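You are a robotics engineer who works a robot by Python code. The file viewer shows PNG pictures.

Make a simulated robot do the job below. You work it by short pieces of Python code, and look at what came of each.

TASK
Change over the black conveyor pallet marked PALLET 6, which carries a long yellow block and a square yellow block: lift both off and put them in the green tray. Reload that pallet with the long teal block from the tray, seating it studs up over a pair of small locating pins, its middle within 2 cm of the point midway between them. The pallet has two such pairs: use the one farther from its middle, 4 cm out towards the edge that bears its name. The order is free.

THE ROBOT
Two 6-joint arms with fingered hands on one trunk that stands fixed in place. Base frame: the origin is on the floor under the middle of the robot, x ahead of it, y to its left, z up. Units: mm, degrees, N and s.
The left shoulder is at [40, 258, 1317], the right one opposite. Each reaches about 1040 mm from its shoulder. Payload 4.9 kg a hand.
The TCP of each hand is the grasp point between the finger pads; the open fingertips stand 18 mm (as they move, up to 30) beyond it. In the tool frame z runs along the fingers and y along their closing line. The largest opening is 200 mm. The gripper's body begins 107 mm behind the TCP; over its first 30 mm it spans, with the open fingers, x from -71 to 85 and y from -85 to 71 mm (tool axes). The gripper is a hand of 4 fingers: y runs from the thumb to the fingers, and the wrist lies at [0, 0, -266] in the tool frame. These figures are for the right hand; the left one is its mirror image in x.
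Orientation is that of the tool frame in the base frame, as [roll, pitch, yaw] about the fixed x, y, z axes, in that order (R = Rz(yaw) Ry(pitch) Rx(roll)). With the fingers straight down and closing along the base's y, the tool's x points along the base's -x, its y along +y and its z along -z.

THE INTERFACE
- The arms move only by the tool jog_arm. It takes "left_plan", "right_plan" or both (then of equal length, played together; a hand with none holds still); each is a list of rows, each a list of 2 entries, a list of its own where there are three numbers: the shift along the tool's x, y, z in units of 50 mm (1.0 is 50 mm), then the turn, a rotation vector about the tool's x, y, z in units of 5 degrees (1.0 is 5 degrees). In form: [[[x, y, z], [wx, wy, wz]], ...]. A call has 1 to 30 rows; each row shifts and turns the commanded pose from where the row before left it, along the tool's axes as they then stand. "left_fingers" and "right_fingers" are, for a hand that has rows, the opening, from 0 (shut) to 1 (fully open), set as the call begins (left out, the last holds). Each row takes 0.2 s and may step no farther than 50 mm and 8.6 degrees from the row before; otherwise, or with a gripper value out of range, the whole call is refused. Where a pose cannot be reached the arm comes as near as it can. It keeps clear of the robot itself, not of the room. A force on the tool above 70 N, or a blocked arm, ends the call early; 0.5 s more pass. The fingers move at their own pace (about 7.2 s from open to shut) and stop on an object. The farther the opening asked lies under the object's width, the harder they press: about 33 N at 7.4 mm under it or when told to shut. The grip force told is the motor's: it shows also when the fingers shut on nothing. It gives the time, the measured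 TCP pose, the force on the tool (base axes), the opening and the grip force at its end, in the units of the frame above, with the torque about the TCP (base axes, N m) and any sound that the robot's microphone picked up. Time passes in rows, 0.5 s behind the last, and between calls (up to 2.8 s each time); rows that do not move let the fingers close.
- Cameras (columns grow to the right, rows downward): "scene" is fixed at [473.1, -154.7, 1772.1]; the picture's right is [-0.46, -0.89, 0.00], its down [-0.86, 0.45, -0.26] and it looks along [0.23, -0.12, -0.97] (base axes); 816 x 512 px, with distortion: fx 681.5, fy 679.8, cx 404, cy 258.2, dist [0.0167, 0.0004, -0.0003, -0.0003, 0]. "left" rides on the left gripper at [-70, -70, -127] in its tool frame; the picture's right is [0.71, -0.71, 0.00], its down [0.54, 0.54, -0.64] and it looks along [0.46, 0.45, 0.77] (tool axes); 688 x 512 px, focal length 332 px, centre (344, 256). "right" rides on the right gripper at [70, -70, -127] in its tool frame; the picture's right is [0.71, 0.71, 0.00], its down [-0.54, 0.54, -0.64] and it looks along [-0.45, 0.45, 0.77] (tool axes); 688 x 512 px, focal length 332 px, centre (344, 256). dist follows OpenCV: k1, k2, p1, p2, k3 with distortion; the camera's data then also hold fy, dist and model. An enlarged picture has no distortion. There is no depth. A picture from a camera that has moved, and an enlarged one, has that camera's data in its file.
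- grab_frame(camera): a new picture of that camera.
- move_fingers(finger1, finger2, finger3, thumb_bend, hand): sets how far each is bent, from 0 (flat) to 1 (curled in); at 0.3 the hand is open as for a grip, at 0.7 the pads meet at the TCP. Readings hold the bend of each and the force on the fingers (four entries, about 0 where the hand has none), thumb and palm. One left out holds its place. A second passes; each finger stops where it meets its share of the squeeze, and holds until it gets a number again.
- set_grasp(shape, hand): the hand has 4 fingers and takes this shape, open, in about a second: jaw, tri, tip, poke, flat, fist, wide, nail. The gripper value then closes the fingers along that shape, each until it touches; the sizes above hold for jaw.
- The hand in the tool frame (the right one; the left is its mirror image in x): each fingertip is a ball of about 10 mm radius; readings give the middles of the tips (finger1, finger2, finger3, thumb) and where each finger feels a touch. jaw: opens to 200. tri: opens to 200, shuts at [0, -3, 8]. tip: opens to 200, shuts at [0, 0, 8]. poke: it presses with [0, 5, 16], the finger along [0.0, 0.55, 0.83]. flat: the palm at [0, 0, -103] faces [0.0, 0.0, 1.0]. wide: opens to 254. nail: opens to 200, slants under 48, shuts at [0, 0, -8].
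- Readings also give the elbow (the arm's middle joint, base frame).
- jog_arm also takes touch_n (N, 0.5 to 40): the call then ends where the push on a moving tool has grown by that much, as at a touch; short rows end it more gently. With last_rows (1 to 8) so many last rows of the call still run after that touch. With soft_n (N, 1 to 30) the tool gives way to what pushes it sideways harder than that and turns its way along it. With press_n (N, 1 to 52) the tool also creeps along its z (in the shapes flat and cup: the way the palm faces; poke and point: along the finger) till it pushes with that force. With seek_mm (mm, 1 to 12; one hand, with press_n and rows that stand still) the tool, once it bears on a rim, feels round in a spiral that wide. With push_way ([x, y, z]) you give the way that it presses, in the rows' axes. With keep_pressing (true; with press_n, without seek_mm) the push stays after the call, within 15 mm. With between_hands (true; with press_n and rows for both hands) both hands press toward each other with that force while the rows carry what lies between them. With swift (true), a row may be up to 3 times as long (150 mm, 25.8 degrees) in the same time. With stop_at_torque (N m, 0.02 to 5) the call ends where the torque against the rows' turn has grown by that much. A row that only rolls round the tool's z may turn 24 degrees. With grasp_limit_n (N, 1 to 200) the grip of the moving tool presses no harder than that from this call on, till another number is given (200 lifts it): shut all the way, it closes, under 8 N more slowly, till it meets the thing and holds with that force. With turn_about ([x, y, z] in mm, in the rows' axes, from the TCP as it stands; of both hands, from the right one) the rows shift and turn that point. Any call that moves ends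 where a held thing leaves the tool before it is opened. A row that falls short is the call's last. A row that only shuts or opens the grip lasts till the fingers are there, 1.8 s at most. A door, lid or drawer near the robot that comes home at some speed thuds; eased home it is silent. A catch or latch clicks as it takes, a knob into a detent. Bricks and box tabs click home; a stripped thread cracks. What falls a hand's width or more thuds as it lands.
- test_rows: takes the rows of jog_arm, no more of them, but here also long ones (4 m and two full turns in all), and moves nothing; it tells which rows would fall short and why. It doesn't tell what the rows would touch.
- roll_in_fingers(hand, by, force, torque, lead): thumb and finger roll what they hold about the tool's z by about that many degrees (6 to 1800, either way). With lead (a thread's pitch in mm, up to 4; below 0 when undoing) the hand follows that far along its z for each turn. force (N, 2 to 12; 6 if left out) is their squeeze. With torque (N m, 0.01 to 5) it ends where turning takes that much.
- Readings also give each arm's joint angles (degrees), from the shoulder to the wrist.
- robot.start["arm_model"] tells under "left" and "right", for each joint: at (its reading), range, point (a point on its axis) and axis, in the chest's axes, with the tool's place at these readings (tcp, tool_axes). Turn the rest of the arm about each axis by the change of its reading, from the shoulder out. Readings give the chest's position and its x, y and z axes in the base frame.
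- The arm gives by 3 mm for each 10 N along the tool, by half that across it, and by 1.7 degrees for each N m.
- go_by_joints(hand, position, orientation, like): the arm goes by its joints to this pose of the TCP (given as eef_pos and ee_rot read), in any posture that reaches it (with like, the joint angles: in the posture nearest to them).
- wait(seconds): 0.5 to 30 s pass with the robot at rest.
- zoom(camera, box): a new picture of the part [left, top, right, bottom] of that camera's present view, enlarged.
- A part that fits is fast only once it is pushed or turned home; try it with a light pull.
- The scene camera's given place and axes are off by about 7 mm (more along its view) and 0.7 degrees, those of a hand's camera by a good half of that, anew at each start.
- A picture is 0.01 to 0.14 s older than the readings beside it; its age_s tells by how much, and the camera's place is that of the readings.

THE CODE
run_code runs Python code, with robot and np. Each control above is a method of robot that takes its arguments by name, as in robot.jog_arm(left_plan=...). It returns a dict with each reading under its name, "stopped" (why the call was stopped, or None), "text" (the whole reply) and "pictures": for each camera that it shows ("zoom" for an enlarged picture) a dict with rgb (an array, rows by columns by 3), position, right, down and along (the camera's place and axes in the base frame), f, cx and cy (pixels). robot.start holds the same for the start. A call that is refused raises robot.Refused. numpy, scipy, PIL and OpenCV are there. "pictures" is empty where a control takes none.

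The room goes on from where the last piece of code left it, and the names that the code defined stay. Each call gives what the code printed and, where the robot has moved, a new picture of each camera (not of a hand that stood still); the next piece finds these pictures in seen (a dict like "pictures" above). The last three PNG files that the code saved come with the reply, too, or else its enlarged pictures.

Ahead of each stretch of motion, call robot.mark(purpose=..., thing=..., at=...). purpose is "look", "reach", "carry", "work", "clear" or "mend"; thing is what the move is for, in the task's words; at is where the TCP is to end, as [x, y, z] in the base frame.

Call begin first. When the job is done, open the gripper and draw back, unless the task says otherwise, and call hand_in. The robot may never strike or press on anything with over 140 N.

Request:
begin()

```text
The code runs in /workdir/runs/start0.
time_s: 0.0
left_eef_pos: [732.7, 87.2, 1040.6]
left_ee_rot: [179.8, 0.1, 158.1]
left_ft_force: [-0.3, -0.7, -0.2]
left_wrist_torque: [0.02, -0.03, 0.01]
left_finger_gap: 199.9
left_grasp_force: 0.1
left_shape: jaw
left_bend: [0.3, 0.3, 0.3, 0.3]
left_finger forces: [0.0, 0.0, 0.0, 0.0, 0.0, 0.0]
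left_fingertips: [[-110.0, 0.2, 7.9], [-0.2, 110.0, 8.1], [110.3, 0.2, 8.5], [-0.2, -110.9, 8.8]]
left_joint angles: [59.6, -15.9, 0.0, 55.5, 57.8, -155.7, 144.8]
left_elbow: [368.8, 158.0, 1163.9]
right_eef_pos: [486.7, -553.6, 1032.8]
right_ee_rot: [179.9, 0.0, 158.3]
right_ft_force: [0.6, -0.9, 0.3]
right_wrist_torque: [-0.01, -0.01, -0.03]
right_finger_gap: 199.8
right_grasp_force: 0.0
right_shape: jaw
right_bend: [0.3, 0.3, 0.3, 0.3]
right_finger forces: [0.0, 0.0, 0.1, 0.0, 0.0, 0.1]
right_fingertips: [[109.5, -0.2, 8.9], [-0.2, 109.2, 7.9], [-109.1, -0.1, 7.8], [0.4, -109.5, 7.9]]
right_joint angles: [14.2, 66.9, 0.0, 102.1, 123.7, -139.4, -2.9]
right_elbow: [110.3, -601.0, 1184.4]
chest position: [-0.3, 0.4, 1315.5]
chest axes: [[1.0, 0.0, 0.0], [0.0, 1.0, 0.0], [0.0, 0.0, 1.0]]
at 0 s; pictures: scene, right, left
```

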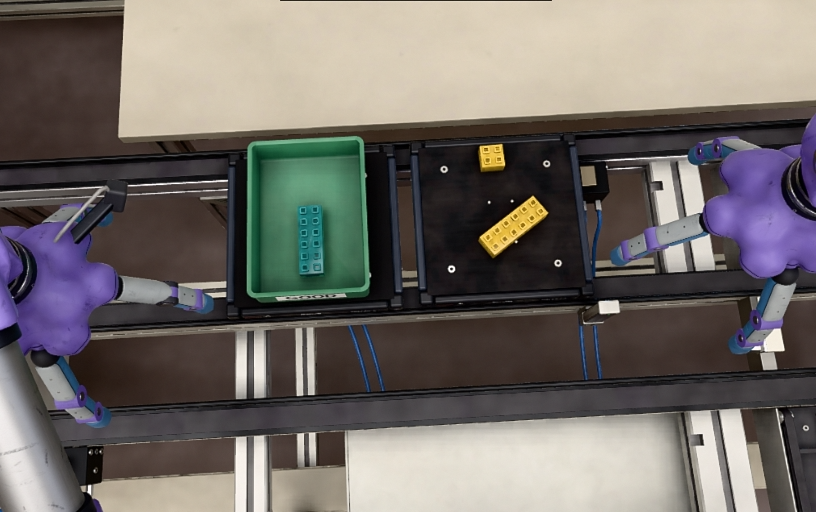

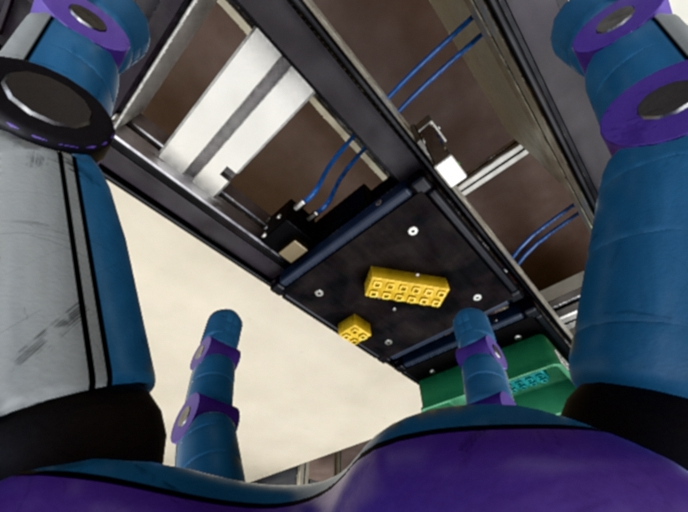

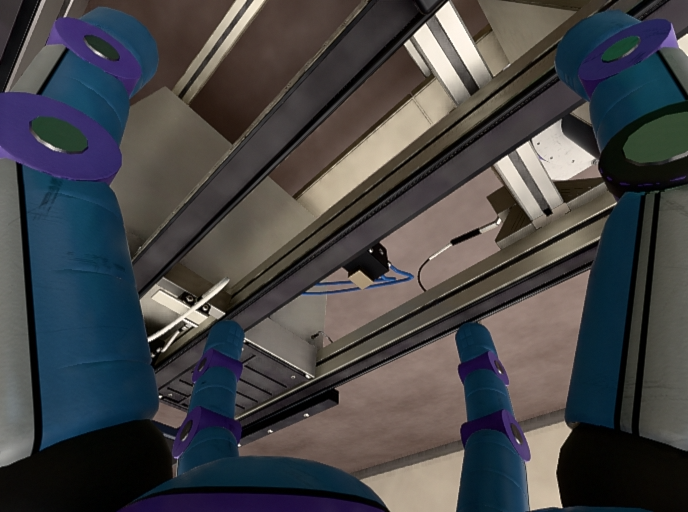

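```python
from PIL import Image
import json
print(robot.start.keys())
for k,v in robot.start['pictures'].items():
    print(k,{a:b for a,b in v.items() if a!='rgb'})
print(robot.start['arm_model'])
z1=robot.zoom(camera='scene',box=[400,120,620,320])
z2=robot.zoom(camera='scene',box=[220,120,420,330])
z3=robot.zoom(camera='right',box=[260,160,580,420])
for i,z in enumerate([z1,z2,z3]):
    p=z['pictures']['zoom']
    print({a:b for a,b in p.items() if a!='rgb'},p['rgb'].shape)
    Image.fromarray(p['rgb']).save(f'z{i}.png')
```

```text
dict_keys(['stopped', 'text', 'time_s', 'left_eef_pos', 'left_ee_rot', 'left_ft_force', 'left_wrist_torque', 'left_finger_gap', 'left_grasp_force', 'left_shape', 'left_bend', 'left_finger forces', 'left_fingertips', 'left_joint angles', 'left_elbow', 'right_eef_pos', 'right_ee_rot', 'right_ft_force', 'right_wrist_torque', 'right_finger_gap', 'right_grasp_force', 'right_shape', 'right_bend', 'right_finger forces', 'right_fingertips', 'right_joint angles', 'right_elbow', 'chest position', 'chest axes', 'pictures', 'arm_model'])
scene {'position': array([ 473.1, -154.7, 1772.1]), 'right': array([-0.4647, -0.8855,  0.    ]), 'down': array([-0.856 ,  0.4492, -0.256 ]), 'along': array([ 0.2266, -0.1189, -0.9667]), 'f': 681.5, 'cx': 404.0, 'cy': 258.2, 'fy': 679.8, 'dist': array([ 0.0167,  0.0004, -0.0003, -0.0003,  0.    ]), 'model': 'radial', 'age_s': 0.14}
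right {'position': array([ 396.4, -593.5, 1160.8]), 'right': array([-3.927e-01,  9.197e-01,  4.000e-04]), 'down': array([0.7038, 0.3002, 0.6439]), 'along': array([ 0.592 ,  0.2531, -0.7651]), 'f': 332.1, 'cx': 344.0, 'cy': 256.0, 'age_s': 0.13}
left {'position': array([ 771.2,   -3.6, 1166.8]), 'right': array([-0.9193, -0.3937, -0.0022]), 'down': array([-0.3025,  0.7027,  0.644 ]), 'along': array([-0.2519,  0.5927, -0.765 ]), 'f': 332.1, 'cx': 344.0, 'cy': 256.0, 'age_s': 0.118}
{'left': {'at': [59.57, -15.88, 0.0, 55.47, 57.77, -155.66, 144.76], 'range': [[-66.0, 170.0], [-23.0, 147.0], [0.0, 0.0], [2.0, 144.0], [-164.0, 164.0], [-164.0, 164.0], [-172.0, 172.0]], 'point': [[40.0, 181.7, 0.0], [40.0, 258.1, 0.0], [132.8, 227.5, -54.5], [366.1, 156.0, -153.5], [492.0, 128.9, -127.4], [732.1, 86.9, -10.0], [732.2, 86.9, -65.0]], 'axis': [[0.0, -1.0, 0.0], [0.5065, 0.0, 0.8622], [0.0, 0.0, 0.0], [-0.2359, -0.9618, 0.1386], [-0.8874, 0.1551, -0.4341], [-0.8429, -0.2014, 0.4989], [-0.0014, -0.0005, 1.0]], 'slides': [False, False, False, False, False, False, False], 'tcp': [732.5, 87.0, -275.7], 'tool_axes': [[-0.9284, 0.3715, -0.0011], [0.3715, 0.9284, 0.001], [0.0014, 0.0005, -1.0]]}, 'right': {'at': [14.19, 66.87, 0.0, 102.12, 123.72, -139.42, -2.93], 'range': [[-66.0, 170.0], [-23.0, 147.0], [0.0, 0.0], [2.0, 144.0], [-164.0, 164.0], [-164.0, 164.0], [-172.0, 172.0]], 'point': [[40.0, -181.7, 0.0], [40.0, -258.1, 0.0], [50.8, -361.1, -42.6], [107.7, -601.3, -134.1], [235.6, -606.1, -103.9], [486.5, -553.9, -17.5], [486.5, -553.9, -72.5]], 'axis': [[0.0, -1.0, 0.0], [-0.9695, 0.0, -0.2451], [0.0, 0.0, 0.0], [-0.2254, -0.3929, 0.8915], [0.9277, 0.1931, 0.3196], [0.7868, -0.3621, -0.4999], [0.0003, 0.0, -1.0]], 'slides': [False, False, False, False, False, False, False], 'tcp':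 [486.6, -553.9, -283.2], 'tool_axes': [[-0.9286, 0.3711, -0.0003], [0.3711, 0.9286, 0.0001], [0.0003, 0.0, -1.0]]}}
{'position': array([ 473.1, -154.7, 1772.1]), 'right': array([-0.4647, -0.8855,  0.    ]), 'down': array([-0.856 ,  0.4492, -0.256 ]), 'along': array([ 0.2266, -0.1189, -0.9667]), 'f': 1735.0, 'cx': 138.4, 'cy': 352.3, 'age_s': 0.14} (510, 816, 3)
{'position': array([ 473.1, -154.7, 1772.1]), 'right': array([-0.4647, -0.8855,  0.    ]), 'down': array([-0.856 ,  0.4492, -0.256 ]), 'along': array([ 0.2266, -0.1189, -0.9667]), 'f': 1651.9, 'cx': 611.2, 'cy': 335.4, 'age_s': 0.14} (510, 816, 3)
{'position': array([ 396.4, -593.5, 1160.8]), 'right': array([-3.927e-01,  9.197e-01,  4.000e-04]), 'down': array([0.7038, 0.3002, 0.6439]), 'along': array([ 0.592 ,  0.2531, -0.7651]), 'f': 653.9, 'cx': 194.3, 'cy': 189.0, 'age_s': 0.13} (512, 688, 3)
at 0 s; pictures: z0.png, z1.png, z2.png
```

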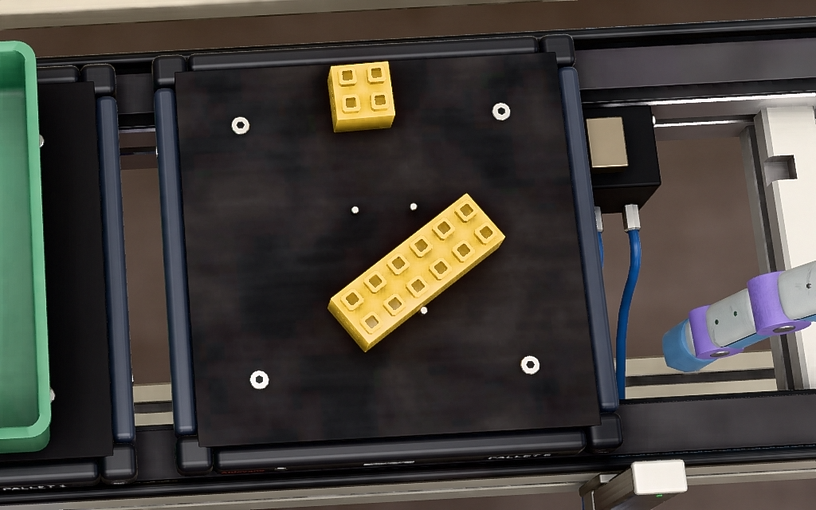

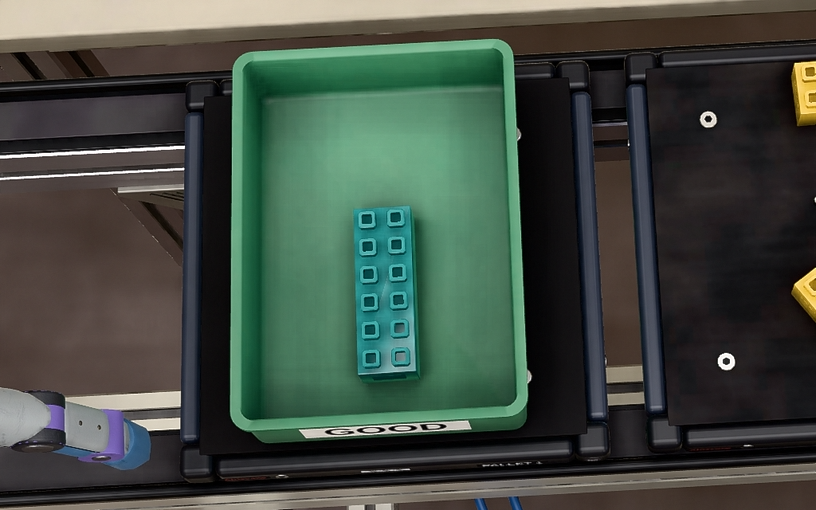

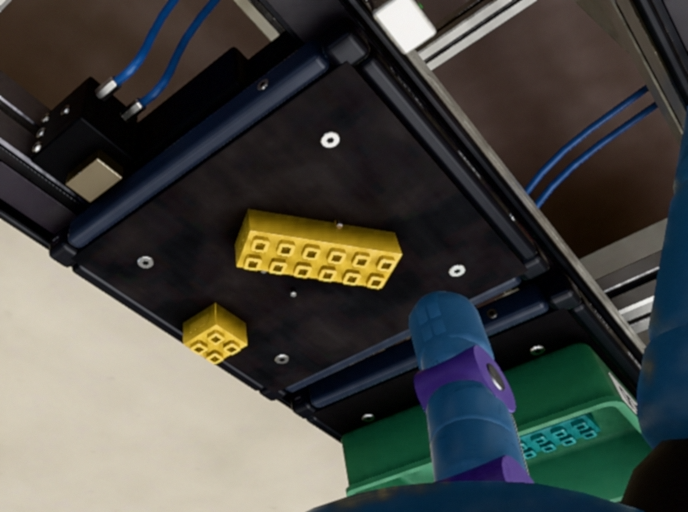

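```python
Z={}
def zm(name,cam,box):
    p=robot.zoom(camera=cam,box=box)['pictures']['zoom']
    Z[name]=p
    Image.fromarray(p['rgb']).save(name+'.png')
    return p
Z['s_pal']=z1['pictures']['zoom'];Z['s_tray']=z2['pictures']['zoom'];Z['r_pal']=z3['pictures']['zoom']
zm('s_lab','scene',[470,270,600,330])
zm('s_long','scene',[450,185,586,270])
zm('r_long','right',[340,245,470,345])
```

```text
at 0 s; pictures: s_lab.png, s_long.png, r_long.png
```

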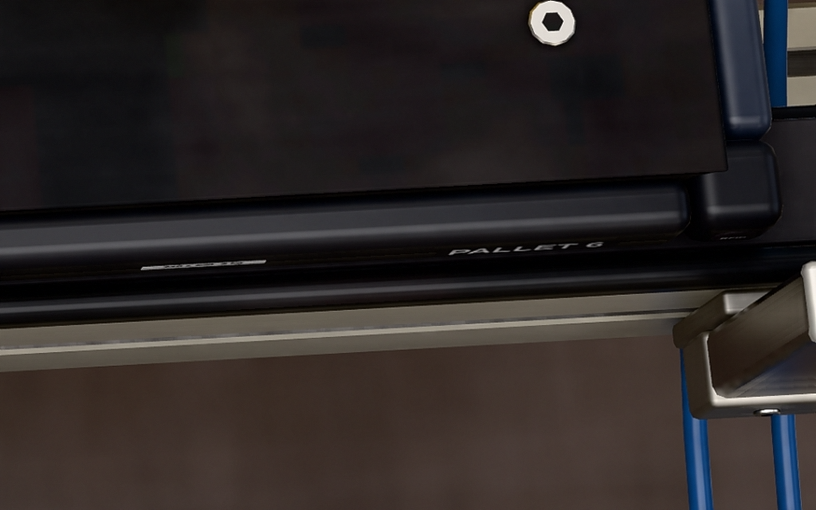

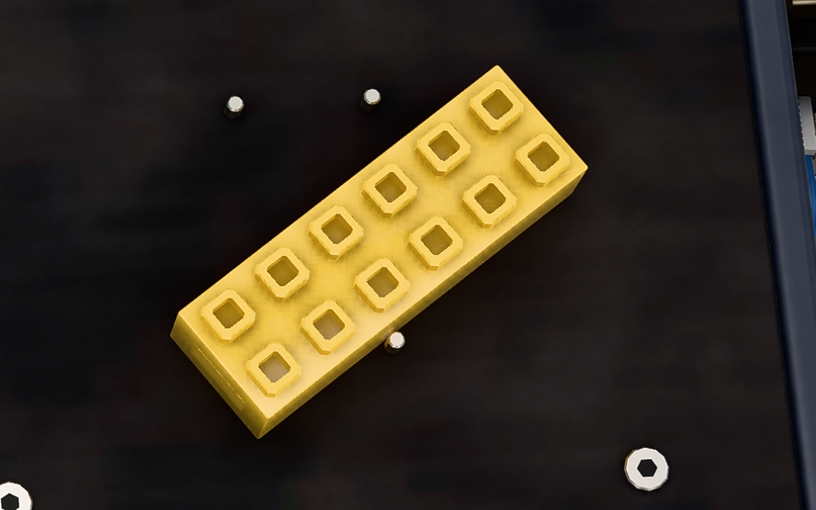

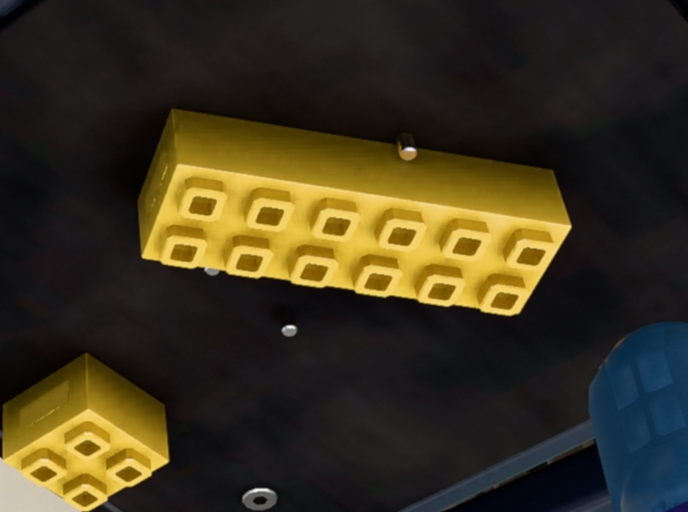

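```python
np.set_printoptions(precision=1,suppress=True)
def ray(p,uv):
    d=p['along']+p['right']*(uv[0]-p['cx'])/p['f']+p['down']*(uv[1]-p['cy'])/p.get('fy',p['f'])
    return np.array(p['position'],float),d/np.linalg.norm(d)
def tri(*obs):
    A=np.zeros((3,3));b=np.zeros(3);rs=[ray(p,uv) for p,uv in obs]
    for o,d in rs:
        M=np.eye(3)-np.outer(d,d);A+=M;b+=M@o
    X=np.linalg.solve(A,b)
    return X,[float(np.linalg.norm(np.cross(X-o,d))) for o,d in rs]
def onz(p,uv,z):
    o,d=ray(p,uv);return o+d*(z-o[2])/d[2]
def proj(p,X):
    v=np.array(X,float)-p['position'];w=v@p['along']
    return np.array([p['cx']+p['f']*(v@p['right'])/w,p['cy']+p.get('fy',p['f'])*(v@p['down'])/w])
F={'A':(('s_pal',(240,125)),('r_pal',(281,359))),'B':(('s_pal',(501,111)),('r_pal',(145,262))),'C':(('s_pal',(530,365)),('r_pal',(330,140))),'D':(('s_pal',(259,380)),('r_pal',(457,271))),
'P1':(('s_long',(235,103.5)),('r_long',(289,330))),'P2':(('s_long',(372,96.5)),('r_long',(211,270))),'P3':(('s_long',(396,340)),('r_long',(408,153))),
'L1':(('s_long',(498,66)),('r_long',(141,258))),'L2':(('s_long',(588,167)),('r_long',(176,164))),'L3':(('s_long',(270,419)),('r_long',(571,226))),'L4':(('s_long',(180,312)),('r_long',(520,314))),
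'L3b':(('s_long',(258,438)),('r_long',(553,170)))}
P={}
for k,v in F.items():
    X,e=tri(*[(Z[n],uv) for n,uv in v]);P[k]=X;print(k,X,np.round(e,1))
for a,b in ['AB','BC','CD','DA',('P1','P2'),('P2','P3'),('L1','L2'),('L2','L3'),('L3','L4'),('L4','L1')]:
    d=P[b]-P[a];print(a,b,np.linalg.norm(d),np.degrees(np.arctan2(d[1],d[0])))
zm('s_sq','scene',[440,125,576,210])
zm('s_teal','scene',[243,195,379,290])
zm('r_tray','right',[410,310,590,430])
```

```text
A [ 768.1 -371.2  863.3] [10.2 10.2]
B [ 708.9 -504.9  861.7] [9.8 9.8]
C [ 572.1 -444.3  866.6] [10.1 10.1]
D [ 632.2 -311.4  866.3] [10.4 10.4]
P1 [ 692.9 -402.3  868.6] [10.3 10.3]
P2 [ 679.9 -431.6  868.6] [9.9 9.9]
P3 [ 624.9 -407.4  869.7] [10.3 10.3]
L1 [ 670.  -456.7  882. ] [9.8 9.8]
L2 [ 638.8 -462.7  882.1] [9.9 9.9]
L3 [ 619.3 -369.2  884.3] [10.2 10.2]
L4 [ 650.5 -363.   884.3] [10.6 10.6]
L3b [ 619.5 -369.1  865.5] [10.6 10.6]
A B 146.2771536552883 -113.89793451324272
B C 149.69152540051883 156.0942990119088
C D 145.83345235421672 65.64952636122135
D A 148.4907273331544 -23.735867698944322
P1 P2 32.023838494753825 -113.86490409879057
P2 P3 60.168556029264785 156.23195707127772
L1 L2 31.72988313812472 -169.05113174127183
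L2 L3 95.54473373417339 101.82173042109572
L3 L4 31.831432341368362 11.284401256138349
L4 L1 95.7302195753452 -78.24044930956725
at 0 s; pictures: s_sq.png, s_teal.png, r_tray.png
```

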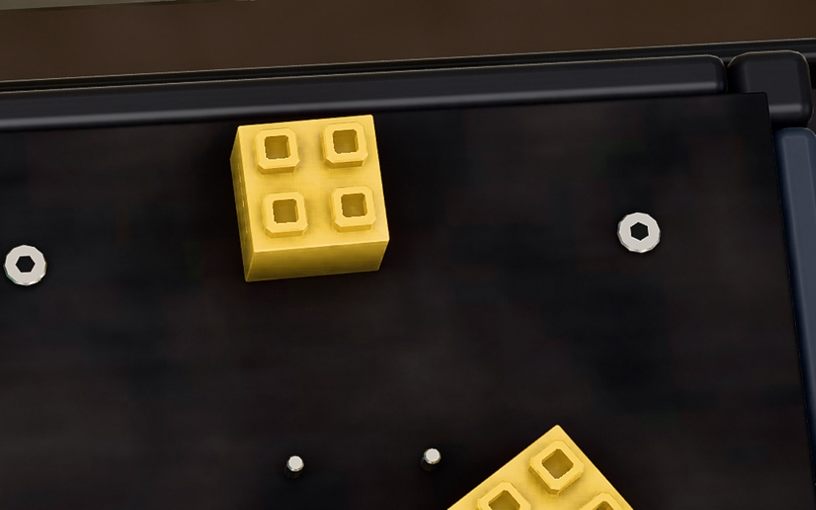

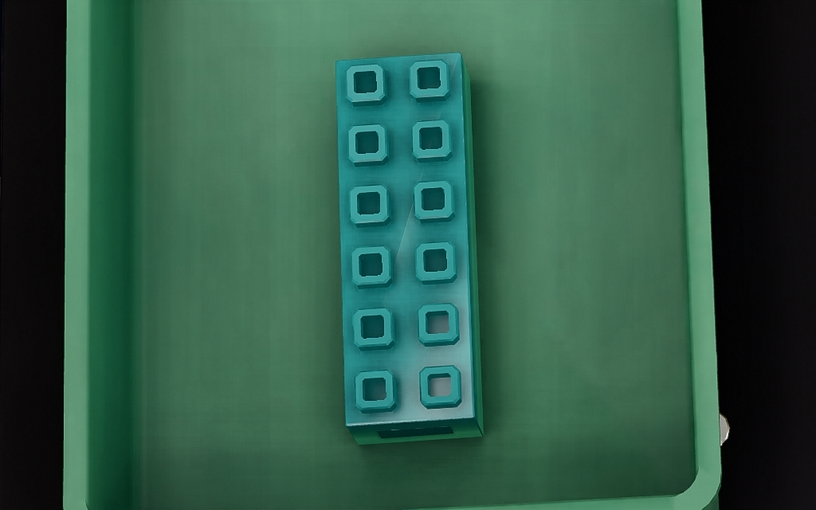

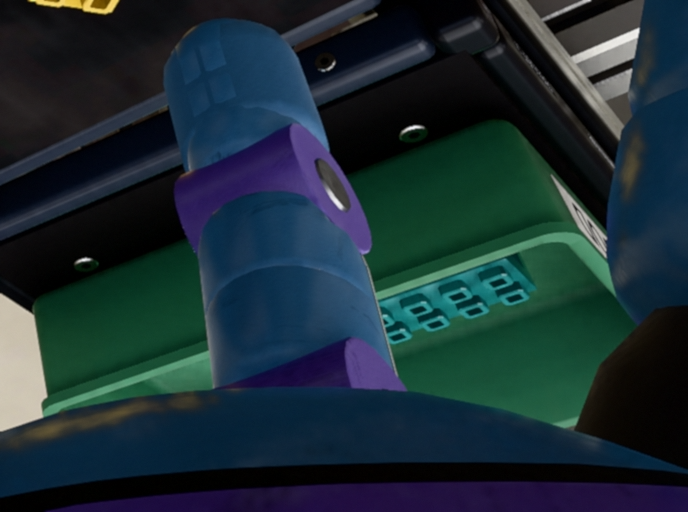

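```python
from scipy.spatial.transform import Rotation as Rot
from PIL import ImageDraw
def Rm(rpy): return Rot.from_euler('xyz',rpy,degrees=True).as_matrix()
st=robot.start
tips={}
for h in ['left','right']:
    R=Rm(st[h+'_ee_rot']);t=np.array(st[h+'_eef_pos'])
    for i,f in enumerate(st[h+'_fingertips']):
        tips[h,i]=t+R@np.array(f)
        print(h,i,tips[h,i],proj(st['pictures']['scene'],tips[h,i]))
ims=[]
for k,X in tips.items():
    u,v=proj(st['pictures']['scene'],X)
    if 30<u<790 and 30<v<490:
        p=robot.zoom(camera='scene',box=[u-68,v-42.5,u+68,v+42.5])['pictures']['zoom'];Z['tip',k]=p
        im=Image.fromarray(p['rgb']);d=ImageDraw.Draw(im);a,b=proj(p,X);r=10*p['f']/((X-p['position'])@p['along'])
        d.ellipse([a-r,b-r,a+r,b+r],outline='red');print(k,a,b,r)
        ims.append(im.crop((258,105,558,405)))
W=Image.new('RGB',(900,600))
for i,im in enumerate(ims[:6]):W.paste(im,(300*(i%3),300*(i//3)))
W.save('tips.png')
p=st['pictures']['right'];im=Image.fromarray(p['rgb']).resize((1376,1024),Image.LANCZOS);d=ImageDraw.Draw(im)
for i in range(4):
    X=tips['right',i];a,b=proj(p,X)*2;r=20*p['f']/((X-p['position'])@p['along']);print(a/2,b/2,r/2)
    if r>0:d.ellipse([a-r,b-r,a+r,b+r],outline='red')
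im.save('rt.png')
```

```text
left 0 [ 834.9   46.4 1032.9] [ 98.7 231.7]
left 1 [ 773.9  189.2 1032.9] [ -4.2 337.2]
left 2 [ 630.5  128.5 1031.9] [ 96.3 430.7]
left 3 [ 691.5  -15.7 1031.4] [199.7 317.2]
right 0 [ 384.9 -513.3 1023.9] [731.5 354.8]
right 1 [ 527.3 -452.2 1025.1] [614.9 268.1]
right 2 [ 588. -594. 1025.] [689.7 169.5]
right 3 [ 445.8 -655.2 1024.7] [804.4 249.3]
('left', 0) 399.8907118655884 254.4697935188185 52.89143009441355
('left', 2) 398.4326796601647 259.0441758208233 56.90132987230791
('left', 3) 404.95569534727633 255.44087499683124 54.509957418909515
('right', 0) 416.20990611585535 256.3151752602094 54.7341432037832
('right', 1) 410.4196002403262 255.06361048270065 53.03845975353707
('right', 2) 413.60219806052874 253.06563209658293 50.95556199382683
563.7640582910858 53.28654923791399 28.088790642997896
464.11197282985154 328.1202118837051 15.29937616432204
228.1295297568453 328.2792850070745 15.288791965321657
129.15461552130012 54.83907803444649 28.19556519566484
at 0 s; pictures: tips.png, rt.png
```

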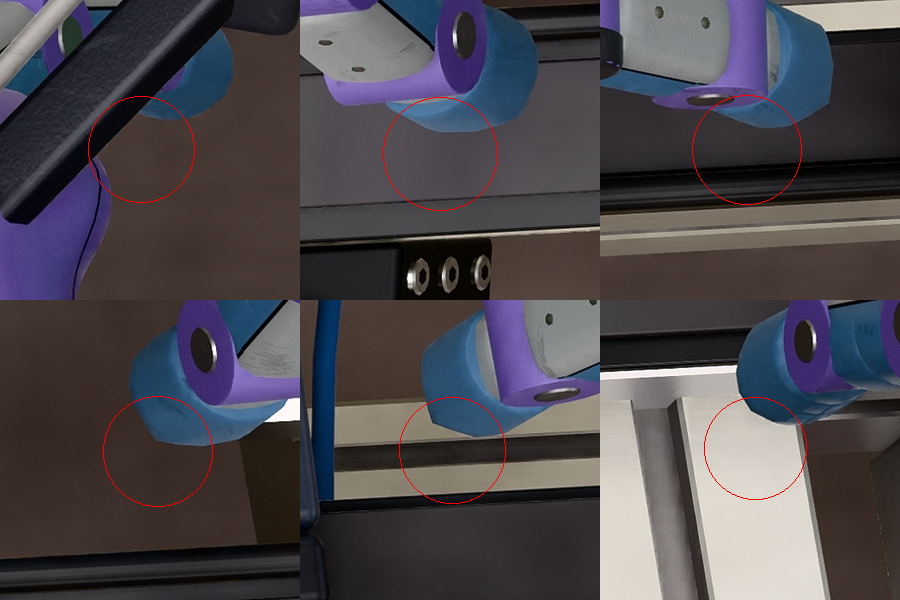

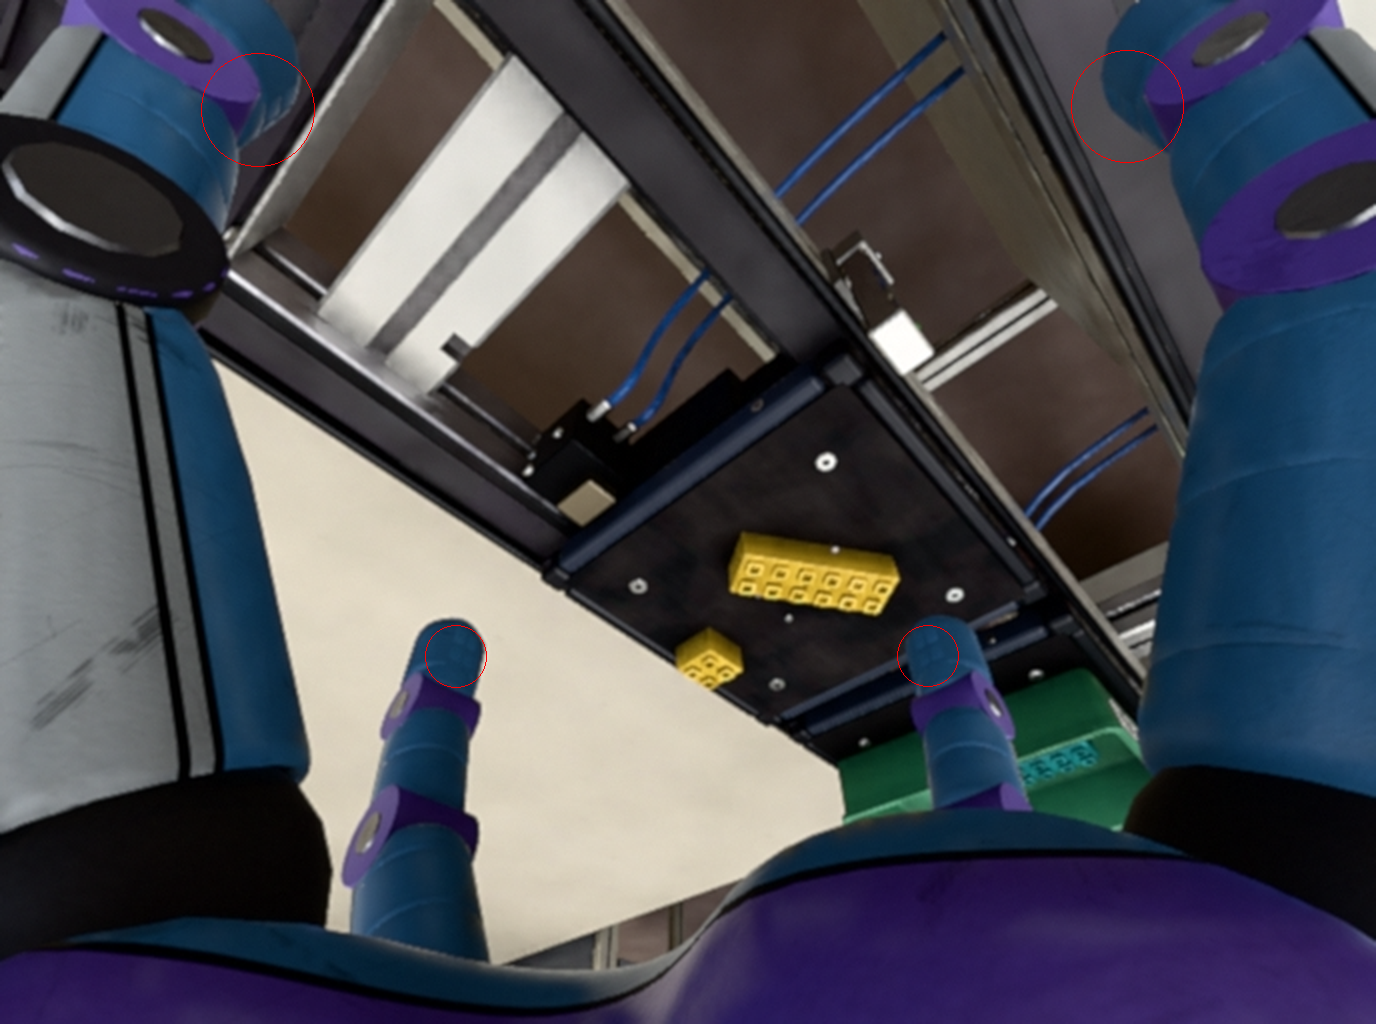

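```python
from scipy.optimize import least_squares
def corr(p,c):
    # c: 3 translation (camera axes, mm), 3 rotation (camera axes, deg)
    Rc=np.stack([p['right'],p['down'],p['along']],1)
    q=dict(p);q['position']=np.array(p['position'],float)+Rc@c[:3]
    R2=Rc@Rot.from_rotvec(np.radians(c[3:6])).as_matrix()
    q['right'],q['down'],q['along']=R2[:,0],R2[:,1],R2[:,2];return q
OBS=[] # (picname, cam, point, uv, sigma px)
for k,v in F.items():
    for n,uv in v: OBS.append((n,n[0],k,uv,1.5))
KN={}
for k,uv in {('left',0):(436,167),('left',2):(438,177),('left',3):(430,173),('right',0):(446,190),('right',1):(438,183),('right',2):(450,175)}.items():
    KN[k]=tips[k];OBS.append((('tip',k),'s',k,uv,10))
for k,a,b in [('S1',(389,240),('r_long',(88,409))),('S2',(253,251),('r_long',(169,460))),('S1b',(379,270),('r_long',(86,353))),('S2b',(246,281),('r_long',(165,404))),('S4',(373,114),('r_long',(3,459)))]:
    OBS.append(('s_sq','s',k,a,1.5));OBS.append((b[0],'r',k,b[1],1.5))
for k,a,b in [('T1',(440,386),(501,281)),('T2',(374,390),(515,296)),('T3',(438,323),(461,295)),('T4',(373,327),(474,309))]:
    OBS.append(('s_teal','s',k,a,1.5));OBS.append(('r_tray','r',k,b,2))
CAL={'s':np.zeros(6),'r':np.zeros(6)}
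LEVEL=[['A','B','C','D','L3b','S1b','S2b'],['L1','L2','L3','L4','S1','S2','S4'],['P1','P2','P3']]
def BA(verbose=True):
    names=sorted({o[2] for o in OBS if o[2] not in KN})
    X0=[tri(*[(corr(Z[o[0]],CAL[o[1]]),o[3]) for o in OBS if o[2]==n])[0] for n in names]
    def res(x):
        c={'s':x[:6],'r':x[6:12]};pts=dict(KN);pts.update({n:x[12+3*i:15+3*i] for i,n in enumerate(names)})
        cams={}
        r=[]
        for pn,cam,k,uv,s in OBS:
            if pn not in cams:cams[pn]=corr(Z[pn],c[cam])
            r+=list((proj(cams[pn],pts[k])-uv)/s)
        r+=list(x[:6]/np.array([5,5,8,.5,.5,.5]))+list(x[6:12]/np.array([2.5,2.5,4,.3,.3,.3]))
        for g in LEVEL:
            zz=np.array([pts[n][2] for n in g]);r+=list((zz-zz.mean())/0.4)
        return np.array(r)
    s=least_squares(res,np.concatenate([CAL['s'],CAL['r']]+X0),loss='soft_l1',f_scale=2)
    CAL['s']=s.x[:6];CAL['r']=s.x[6:12]
    sd=np.sqrt(np.diag(np.linalg.inv(s.jac.T@s.jac)))
    for i,n in enumerate(names):
        P[n]=s.x[12+3*i:15+3*i]
        if verbose:print(n,P[n],sd[12+3*i:15+3*i])
    print(np.round(CAL['s'],2).tolist(),np.round(CAL['r'],2).tolist(),'cost',s.cost)
    for i,o in enumerate(OBS):
        e=s.fun[2*i:2*i+2]
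        if np.abs(e).max()>2:print('big',o,e)
BA()
def cz(n): return corr(Z[n],CAL[n[0]])
zp=np.mean([P[k][2] for k in 'ABCD'])
for uv in [(335,60),(462,53),(475,417),(346,425)]:print('teal',onz(cz('s_teal'),uv,P['T1'][2]-4.5))
print(tri((cz('s_tray'),(522,414)),(cz('r_tray'),(565,226))))
print(tri((cz('s_tray'),(509,43)),(cz('r_tray'),(44,408))))
```

```text
A [ 765.2 -365.1  860.6] [2.2 1.6 4.3]
B [ 704.8 -498.5  860.6] [2.  2.  4.3]
C [ 570.9 -437.8  860.7] [1.4 1.6 4.3]
D [ 631.3 -304.4  860.7] [1.6 1.3 4.3]
L1 [ 667.2 -450.7  879.3] [1.6 1.6 4.1]
L2 [ 636.3 -456.7  879.2] [1.5 1.6 4.1]
L3 [ 618.  -362.7  879.3] [1.4 1.2 4.1]
L3b [ 618.3 -362.5  860.6] [1.4 1.3 4.3]
L4 [ 649.1 -356.7  879.5] [1.5 1.3 4.2]
P1 [ 690.6 -396.3  865.4] [1.7 1.5 4.3]
P2 [ 677.4 -425.6  865.5] [1.7 1.6 4.2]
P3 [ 623.3 -401.1  865.4] [1.5 1.4 4.2]
S1 [ 725.  -438.7  879.3] [1.9 1.6 4.2]
S1b [ 724.8 -438.9  860.7] [1.9 1.7 4.3]
S2 [ 737.2 -409.4  879.1] [1.9 1.5 4.2]
S2b [ 736.9 -409.5  860.5] [2.  1.6 4.3]
S4 [ 754.1 -450.9  879.2] [2.  1.7 4.2]
T1 [ 709.  -142.5  896.7] [1.8 0.9 4.8]
T2 [ 715.9 -127.6  895.9] [1.9 1.  4.9]
T3 [ 723.7 -149.   896.6] [1.9 0.9 4.8]
T4 [ 730.7 -134.3  895.4] [2.  1.  4.9]
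[-2.87, 6.31, -0.43, -0.6, -0.19, -0.17] [-0.02, 1.12, 6.34, -0.43, -0.18, 0.08] cost 9.291384067165616
teal [ 799.1 -155.6  892.2]
teal [ 785.9 -185.   892.2]
teal [ 699.1 -146.7  892.2]
teal [ 712.  -117.5  892.2]
(array([ 646.3, -186.2,  918.2]), [0.8169886847817031, 0.8169886847820163])
(array([ 838. , -274.3,  915.5]), [0.5273384941758186, 0.5273384941756863])
at 0 s; pictures: none, as the robot has not moved
```

```python
a=np.radians(-24.0);e1=np.array([np.cos(a),np.sin(a),0]);e2=np.array([-np.sin(a),np.cos(a),0])
TC=np.mean([onz(cz('s_teal'),uv,890) for uv in [(335,60),(462,53),(475,417),(346,425)]],0);print(TC)
def loc(X): d=X-TC;return np.array([d@e1,d@e2,X[2]])
for n,uv,z in [('rim in far left',(243,62),916),('rim in far right',(503,50),916),('rim in near right',(517,405),916),('rim in near left',(241,419),916),('floor far left',(262,98),870),('floor far right',(503,87),870),('floor left near',(260,410),870),('outer near right',(527,414),916),('outer far left',(232,52),916)]:
    X=onz(cz('s_tray'),uv,z);print(n,X,loc(X))
AM=st['arm_model']['right']
def fk(q):
    R=np.eye(3);t=np.zeros(3);pts=[]
    for i in range(7):
        ax=np.array(AM['axis'][i]);p=np.array(AM['point'][i]);pts.append(R@p+t)
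        if np.linalg.norm(ax)<.5:continue
        Ri=Rot.from_rotvec(ax/np.linalg.norm(ax)*np.radians(q[i]-AM['at'][i])).as_matrix()
        t=t+R@(p-Ri@p);R=R@Ri
    c=np.array([0,0,1316.])
    return R@np.array(AM['tcp'])+t+c,R@np.array(AM['tool_axes']).T,np.array(pts)+c
def ik(pos,R,q0):
    idx=[0,1,3,4,5,6]
    def f(x):
        q=np.zeros(7);q[idx]=x;p,Rr,_=fk(q)
        return np.concatenate([p-pos,300*Rot.from_matrix(Rr@R.T).as_rotvec()])
    s=least_squares(f,np.array(q0)[idx]);q=np.zeros(7);q[idx]=s.x;return q,np.linalg.norm(s.fun)
q0=np.array(st['right_joint angles'])
for pos in [(642.6,-406.7,878),(630,-386,878),(745,-430,878),(750,-151,888),(790,-220,888),(820,-185,888),(750,-151,970)]:
    for yaw in [158]:
        print(pos,yaw,ik(np.array(pos),Rm([180,0,yaw]),q0))
zm('s_hand','scene',[590,100,816,370]);zm('s_lhand','scene',[0,170,240,440])
```

```text
[ 749.7 -151.2  890. ]
rim in far left [ 896.6 -137.9  916. ] [128.7  71.9 916. ]
rim in far right [ 836.  -269.7  916. ] [127.  -73.2 916. ]
rim in near right [ 651.5 -185.8  916. ] [-75.7 -71.5 916. ]
rim in near left [712.  -53.3 916. ] [-74.3  74.1 916. ]
floor far left [ 893.8 -137.8  870. ] [126.1  70.9 870. ]
floor far right [ 834.8 -265.7  870. ] [124.3 -70.  870. ]
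floor left near [724.9 -59.6 870. ] [-60.   73.6 870. ]
outer near right [ 644.7 -188.3  916. ] [-80.8 -76.6 916. ]
outer far left [ 904.9 -134.9  916. ] [135.1  78.  916. ]
(642.6, -406.7, 878) 158 (array([  32.8,   17.5,    0. ,   77.1,   71.9, -143. ,  -15.9]), np.float64(1.1729686759189036e-12))
(630, -386, 878) 158 (array([  30.5,   15.9,    0. ,   81.3,   73.9, -146.7,  -11.5]), np.float64(2.0512391473459643e-12))
(745, -430, 878) 158 (array([  54.7,   14.3,    0. ,   40.7,   48.2, -118.4,  -38.9]), np.float64(3.8399986353720886e-13))
(750, -151, 888) 158 (array([  53.3,   -9.1,    0. ,   45.6,   37.3, -123.2,  -18.8]), np.float64(7.540995792115263e-10))
(790, -220, 888) 158 (array([  65.7,   -2.9,    0. ,   23.4,   33.5, -108.3,  -30.6]), np.float64(2.303496112721229e-10))
(820, -185, 888) 158 (array([ 73. ,  -5.3,   0. ,   9.7,  27.6, -96.3, -33.6]), np.float64(19.862402548079302))
(750, -151, 970) 158 (array([  56.5,   -9.5,    0. ,   51.7,   47.8, -139.2,   -8.4]), np.float64(7.834044004684372e-11))
at 0 s; pictures: s_hand.png, s_lhand.png
```

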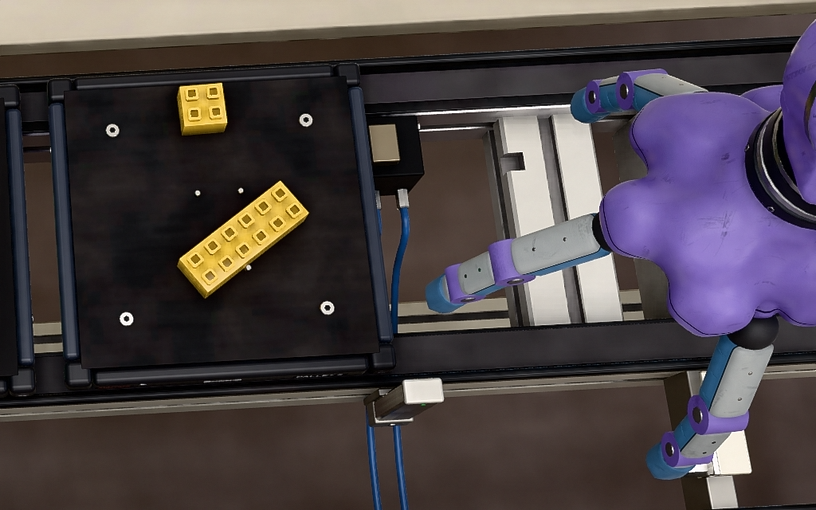

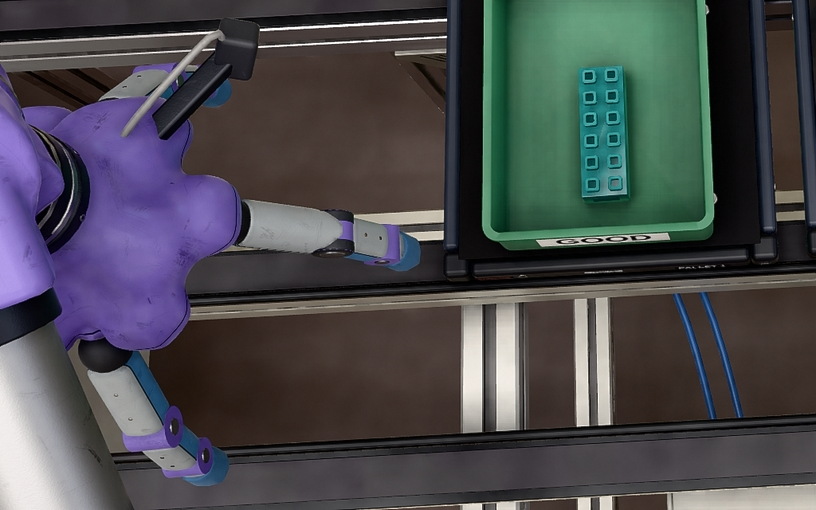

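```python
from scipy.spatial.transform import Slerp
last=dict(st)
def pose(): return np.array(last['right_eef_pos'],float),Rm(last['right_ee_rot'])
def show(r):
    for k in ['stopped','time_s','right_eef_pos','right_ee_rot','right_ft_force','right_wrist_torque','right_finger_gap','right_grasp_force','right_bend','right_finger forces','right_fingertips','right_joint angles']:print(k,r.get(k))
    print([l for l in r['text'].split('\n') if not l.startswith(('left_','right_','chest','time'))])
def down(yaw): return Rm([180,0,yaw])
def path(wps,R1,n=None,step=35,turn=6,blend=35,ease=True,rspan=(0,1),start=None):
    p0,R0=start or pose()
    pts=[p0]+[np.array(w,float) for w in wps]
    dense=[pts[0]]
    for i in range(1,len(pts)-1):
        a,b,c=pts[i-1:i+2];la=np.linalg.norm(b-a);lc=np.linalg.norm(c-b)
        s=b+(a-b)/la*min(blend,la/2);e=b+(c-b)/lc*min(blend,lc/2)
        for t in np.linspace(0,1,15):dense.append((1-t)**2*s+2*t*(1-t)*b+t*t*e)
    dense.append(pts[-1]);dense=np.array(dense)
    L=np.concatenate([[0],np.cumsum(np.linalg.norm(np.diff(dense,axis=0),axis=1))])
    rv=Rot.from_matrix(R0.T@R1).as_rotvec();ang=np.degrees(np.linalg.norm(rv))
    if n is None:n=int(np.ceil(max(L[-1]/step,ang/turn/(rspan[1]-rspan[0]),1)*(1.3 if ease else 1)))
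    t=np.linspace(0,1,n+1)
    s=0.5*t+0.5*(0.5-0.5*np.cos(np.pi*t)) if ease else t
    rows=[];p,R=p0,R0
    for si in s[1:]:
        q=np.array([np.interp(si*L[-1],L,dense[:,k]) for k in range(3)])
        Rq=R0@Rot.from_rotvec(rv*np.clip((si-rspan[0])/(rspan[1]-rspan[0]),0,1)).as_matrix()
        rows.append([(R.T@(q-p)/50).tolist(),(np.degrees(Rot.from_matrix(R.T@Rq).as_rotvec())/5).tolist()]);p,R=q,Rq
    return rows
STILL=[[0,0,0],[0,0,0]]
def jog(rows,**kw):
    global last
    last=robot.jog_arm(right_plan=rows,**kw);show(last);return last
def ang(d): return np.degrees(np.arctan2(d[1],d[0]))
LC=np.mean([P['L%d'%i] for i in (1,2,3,4)],0);la=(P['L3']+P['L4']-P['L1']-P['L2']);la[2]=0;la/=np.linalg.norm(la)
print(LC,ang(la))
G=LC-9*la
robot.mark(purpose='reach',thing='long yellow block',at=[G[0],G[1],892])
rows=path([[G[0]-15,G[1]-15,985],[G[0],G[1],945]],down(ang(la)+45),n=14)
print(robot.test_rows(right_plan=rows)['text'])
jog(rows,right_fingers=0.42)
```

```text
[ 642.7 -406.7  879.4] 100.94217671080862
right hand would fall short: row 5, 6, 7, 8, 9, 11 (row 5: joint 5 at its end (1 is at the shoulder); short by 23.0 mm and 1.0 degrees; another posture of the arm reaches the last pose)
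right fingertips at the last pose, as now bent (base frame): [[554.0, -355.0, 937.0], [705.0, -326.0, 937.0], [734.0, -477.0, 937.0], [583.0, -507.0, 938.0]]
stopped None
time_s 1.5
right_eef_pos [525.3, -519.8, 1018.9]
right_ee_rot [179.5, 0.3, 155.5]
right_ft_force [-0.4, 0.3, -0.2]
right_wrist_torque [-0.04, -0.02, -0.02]
right_finger_gap 115.5
right_grasp_force 0.0
right_bend [0.49, 0.49, 0.49, 0.45]
right_finger forces [0.1, 0.0, 0.0, 0.1, 0.1, 0.0]
right_fingertips [[62.1, 0.3, 8.1], [0.1, 63.0, 8.0], [-62.0, -0.6, 7.9], [0.2, -72.5, 8.6]]
right_joint angles [23.3, 50.0, 0.0, 98.9, 128.6, -164.7, 17.3]
['right hand out of reach, approached as far as the arm can: row 5 (row 5: joint 5 at its end (1 is at the shoulder); short by 22.0 mm and 1.0 degrees)', "right joints allow a turn about the tool's z of: [150.0, -180.0]"]
at 2 s; pictures: scene, right
```

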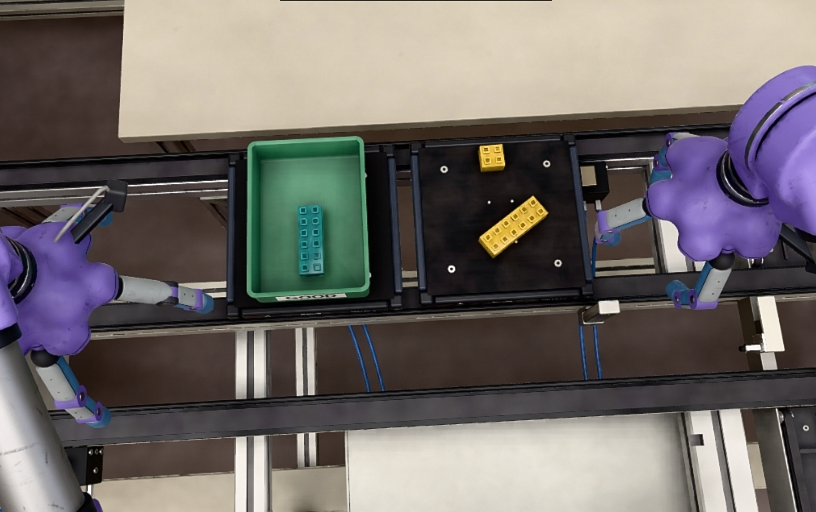

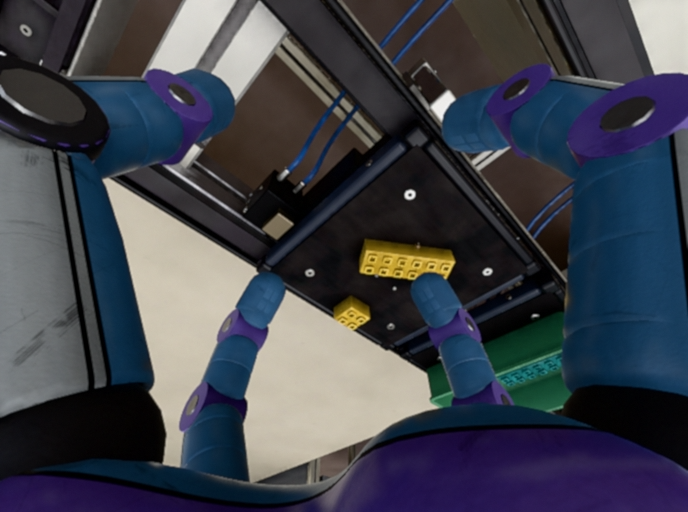

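```python
g=robot.grab_frame(camera='right');print(g.keys());print(g['text']);print({a:b for a,b in g['pictures']['right'].items() if a!='rgb'})
q0=np.array([32.8,17.5,0,77.1,71.9,-143,-15.9])
p0,R0=pose()
for z in [1020,990,960,930,900]:
    out=[]
    for t in np.linspace(0,1,6):
        p=p0*(1-t)+G*t;p[2]=z
        q,e=ik(p,down(150),q0);out.append('%.0f/%.0f(%.0f)'%(q[4],q[5],e))
    print(z,out)
for z in [1010,980,950,920]:
    print('z',z)
    for y in [-540,-500,-460,-420,-380,-300,-220,-150]:
        out=[]
        for x in [530,570,610,650,690,730]:
            q,e=ik(np.array([x,y,z]),down(150),q0);out.append('%5.0f(%.0f)'%(q[5],e))
        print(y,out)
```

```text
dict_keys(['stopped', 'text', 'taken', 'pictures'])
taken
{'position': array([ 433.4, -556. , 1145.3]), 'right': array([-0.4,  0.9,  0. ]), 'down': array([0.7, 0.3, 0.7]), 'along': array([ 0.6,  0.2, -0.8]), 'f': 332.1, 'cx': 344.0, 'cy': 256.0, 'age_s': 0.139}
1020 ['135/-172(0)', '138/-180(11)', '133/-180(21)', '126/-180(28)', '119/-180(31)', '111/-180(29)']
990 ['163/-202(0)', '133/-180(0)', '128/-180(9)', '122/-180(14)', '115/-180(16)', '109/-180(12)']
960 ['111/-150(0)', '112/-160(0)', '113/-168(0)', '114/-176(0)', '109/-176(0)', '97/-169(0)']
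930 ['104/-143(0)', '103/-151(0)', '100/-156(0)', '97/-159(0)', '91/-158(0)', '84/-156(0)']
900 ['98/-138(0)', '95/-144(0)', '92/-148(0)', '88/-149(0)', '82/-149(0)', '76/-147(0)']
z 1010
-540 [' -199(0)', ' -180(1)', ' -176(0)', ' -162(0)', ' -149(0)', ' -135(0)']
-500 [' -180(2)', ' -180(11)', ' -180(11)', ' -174(0)', ' -155(0)', ' -141(0)']
-460 [' -180(13)', ' -180(22)', ' -180(22)', ' -180(10)', ' -162(0)', ' -146(0)']
-420 [' -180(26)', ' -180(33)', ' -180(33)', ' -180(20)', ' -171(0)', ' -151(0)']
-380 [' -180(39)', ' -180(46)', ' -180(43)', ' -180(28)', ' -180(5)', ' -155(0)']
-300 [' -180(70)', ' -180(70)', ' -180(59)', ' -180(40)', ' -180(14)', ' -160(0)']
-220 [' -180(71)', ' -180(71)', ' -180(60)', ' -180(40)', ' -180(14)', ' -160(0)']
-150 [' -180(44)', ' -180(50)', ' -180(46)', ' -180(31)', ' -180(7)', ' -204(0)']
z 980
-540 [' -152(0)', ' -160(0)', ' -159(0)', ' -152(0)', ' -143(0)', ' -130(0)']
-500 [' -162(0)', ' -173(0)', ' -169(0)', ' -159(0)', ' -148(0)', ' -136(0)']
-460 [' -180(4)', ' -180(10)', ' -180(7)', ' -167(0)', ' -153(0)', ' -140(0)']
-420 [' -180(17)', ' -180(21)', ' -180(17)', ' -180(3)', ' -158(0)', ' -144(0)']
-380 [' -180(30)', ' -180(33)', ' -180(27)', ' -180(11)', ' -163(0)', ' -147(0)']
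-300 [' -180(59)', ' -180(55)', ' -180(42)', ' -180(22)', ' -172(0)', ' -151(0)']
-220 [' -180(60)', ' -180(55)', ' -180(42)', ' -180(22)', ' -172(0)', ' -152(0)']
-150 [' -180(35)', ' -180(37)', ' -180(30)', ' -180(14)', ' -165(0)', ' -148(0)']
z 950
-540 [' -145(0)', ' -151(0)', ' -150(0)', ' -145(0)', ' -137(0)', ' -124(0)']
-500 [' -153(0)', ' -158(0)', ' -156(0)', ' -150(0)', ' -141(0)', ' -130(0)']
-460 [' -164(0)', ' -169(0)', ' -164(0)', ' -155(0)', ' -146(0)', ' -134(0)']
-420 [' -180(6)', ' -180(8)', ' -180(1)', ' -161(0)', ' -150(0)', ' -138(0)']
-380 [' -180(19)', ' -180(19)', ' -180(10)', ' -168(0)', ' -153(0)', ' -141(0)']
-300 [' -180(45)', ' -180(37)', ' -180(23)', ' -180(4)', ' -158(0)', ' -144(0)']
-220 [' -180(46)', ' -180(38)', ' -180(24)', ' -180(4)', ' -158(0)', ' -144(0)']
-150 [' -180(24)', ' -180(23)', ' -180(13)', ' -189(0)', ' -154(0)', ' -142(0)']
z 920
-540 [' -139(0)', ' -144(0)', ' -143(0)', ' -139(0)', ' -131(0)', ' -119(0)']
-500 [' -146(0)', ' -149(0)', ' -148(0)', ' -143(0)', ' -135(0)', ' -124(0)']
-460 [' -154(0)', ' -156(0)', ' -153(0)', ' -147(0)', ' -139(0)', ' -129(0)']
-420 [' -166(0)', ' -165(0)', ' -159(0)', ' -151(0)', ' -142(0)', ' -132(0)']
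-380 [' -180(7)', ' -180(3)', ' -166(0)', ' -155(0)', ' -145(0)', ' -135(0)']
-300 [' -180(28)', ' -180(19)', ' -180(5)', ' -161(0)', ' -149(0)', ' -138(0)']
-220 [' -180(29)', ' -180(20)', ' -180(5)', ' -161(0)', ' -149(0)', ' -138(0)']
-150 [' -180(11)', ' -180(7)', ' -169(0)', ' -157(0)', ' -146(0)', ' -135(0)']
at 2 s; pictures: none, as the robot has not moved
```

```python
print('post',tri((cz('s_pal'),(660,477)),(cz('r_pal'),(405,22))))
def ok(rows):
    t=robot.test_rows(right_plan=rows)['text'];print(t);return 'short' not in t.split('\n')[0]
def qs(rows,start=None):
    p,R=start or pose();q=np.array([32.8,17.5,0,77.1,71.9,-143,-15.9]);o=[]
    for s,w in rows:
        p=p+R@np.array(s)*50;R=R@Rot.from_rotvec(np.radians(np.array(w)*5)).as_matrix();qq,e=ik(p,R,q);o.append((round(qq[3]),round(qq[5]),round(e)))
    print(o)
zm('r_mid','right',[260,160,580,400])
rows=path([[575,-525,960],[635,-465,935],[G[0],G[1],922]],down(ang(la)+45),n=11)
qs(rows)
if ok(rows): jog(rows,right_fingers=0.42)
```

```text
post (array([ 485.2, -456.7,  892.5]), [0.3453100735935233, 0.3453100735934409])
[(97, -195, 0), (95, -164, 0), (92, -161, 0), (89, -158, 0), (86, -157, 0), (83, -156, 0), (81, -155, 0), (79, -154, 0), (79, -154, 0), (79, -154, 0), (79, -154, 0)]
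every row is in reach
right fingertips at the last pose, as now bent (base frame): [[602.0, -388.0, 914.0], [676.0, -374.0, 914.0], [690.0, -447.0, 914.0], [614.0, -464.0, 914.0]]
stopped None
time_s 4.7
right_eef_pos [646.9, -416.1, 922.8]
right_ee_rot [-179.8, 0.5, 145.6]
right_ft_force [1.0, -0.8, 0.5]
right_wrist_torque [-0.03, 0.04, -0.03]
right_finger_gap 84.6
right_grasp_force 0.1
right_bend [0.53, 0.53, 0.53, 0.53]
right_finger forces [0.0, 0.0, 0.1, 0.0, 0.0, 0.0]
right_fingertips [[51.2, 0.2, 7.6], [0.3, 51.1, 7.6], [-50.9, 0.0, 8.5], [0.8, -50.9, 7.9]]
right_joint angles [35.7, 18.8, 0.0, 78.5, 80.3, -152.3, 4.0]
["right joints allow a turn about the tool's z of: [160.0, -170.0]"]
at 5 s; pictures: scene, right, r_mid.png
```

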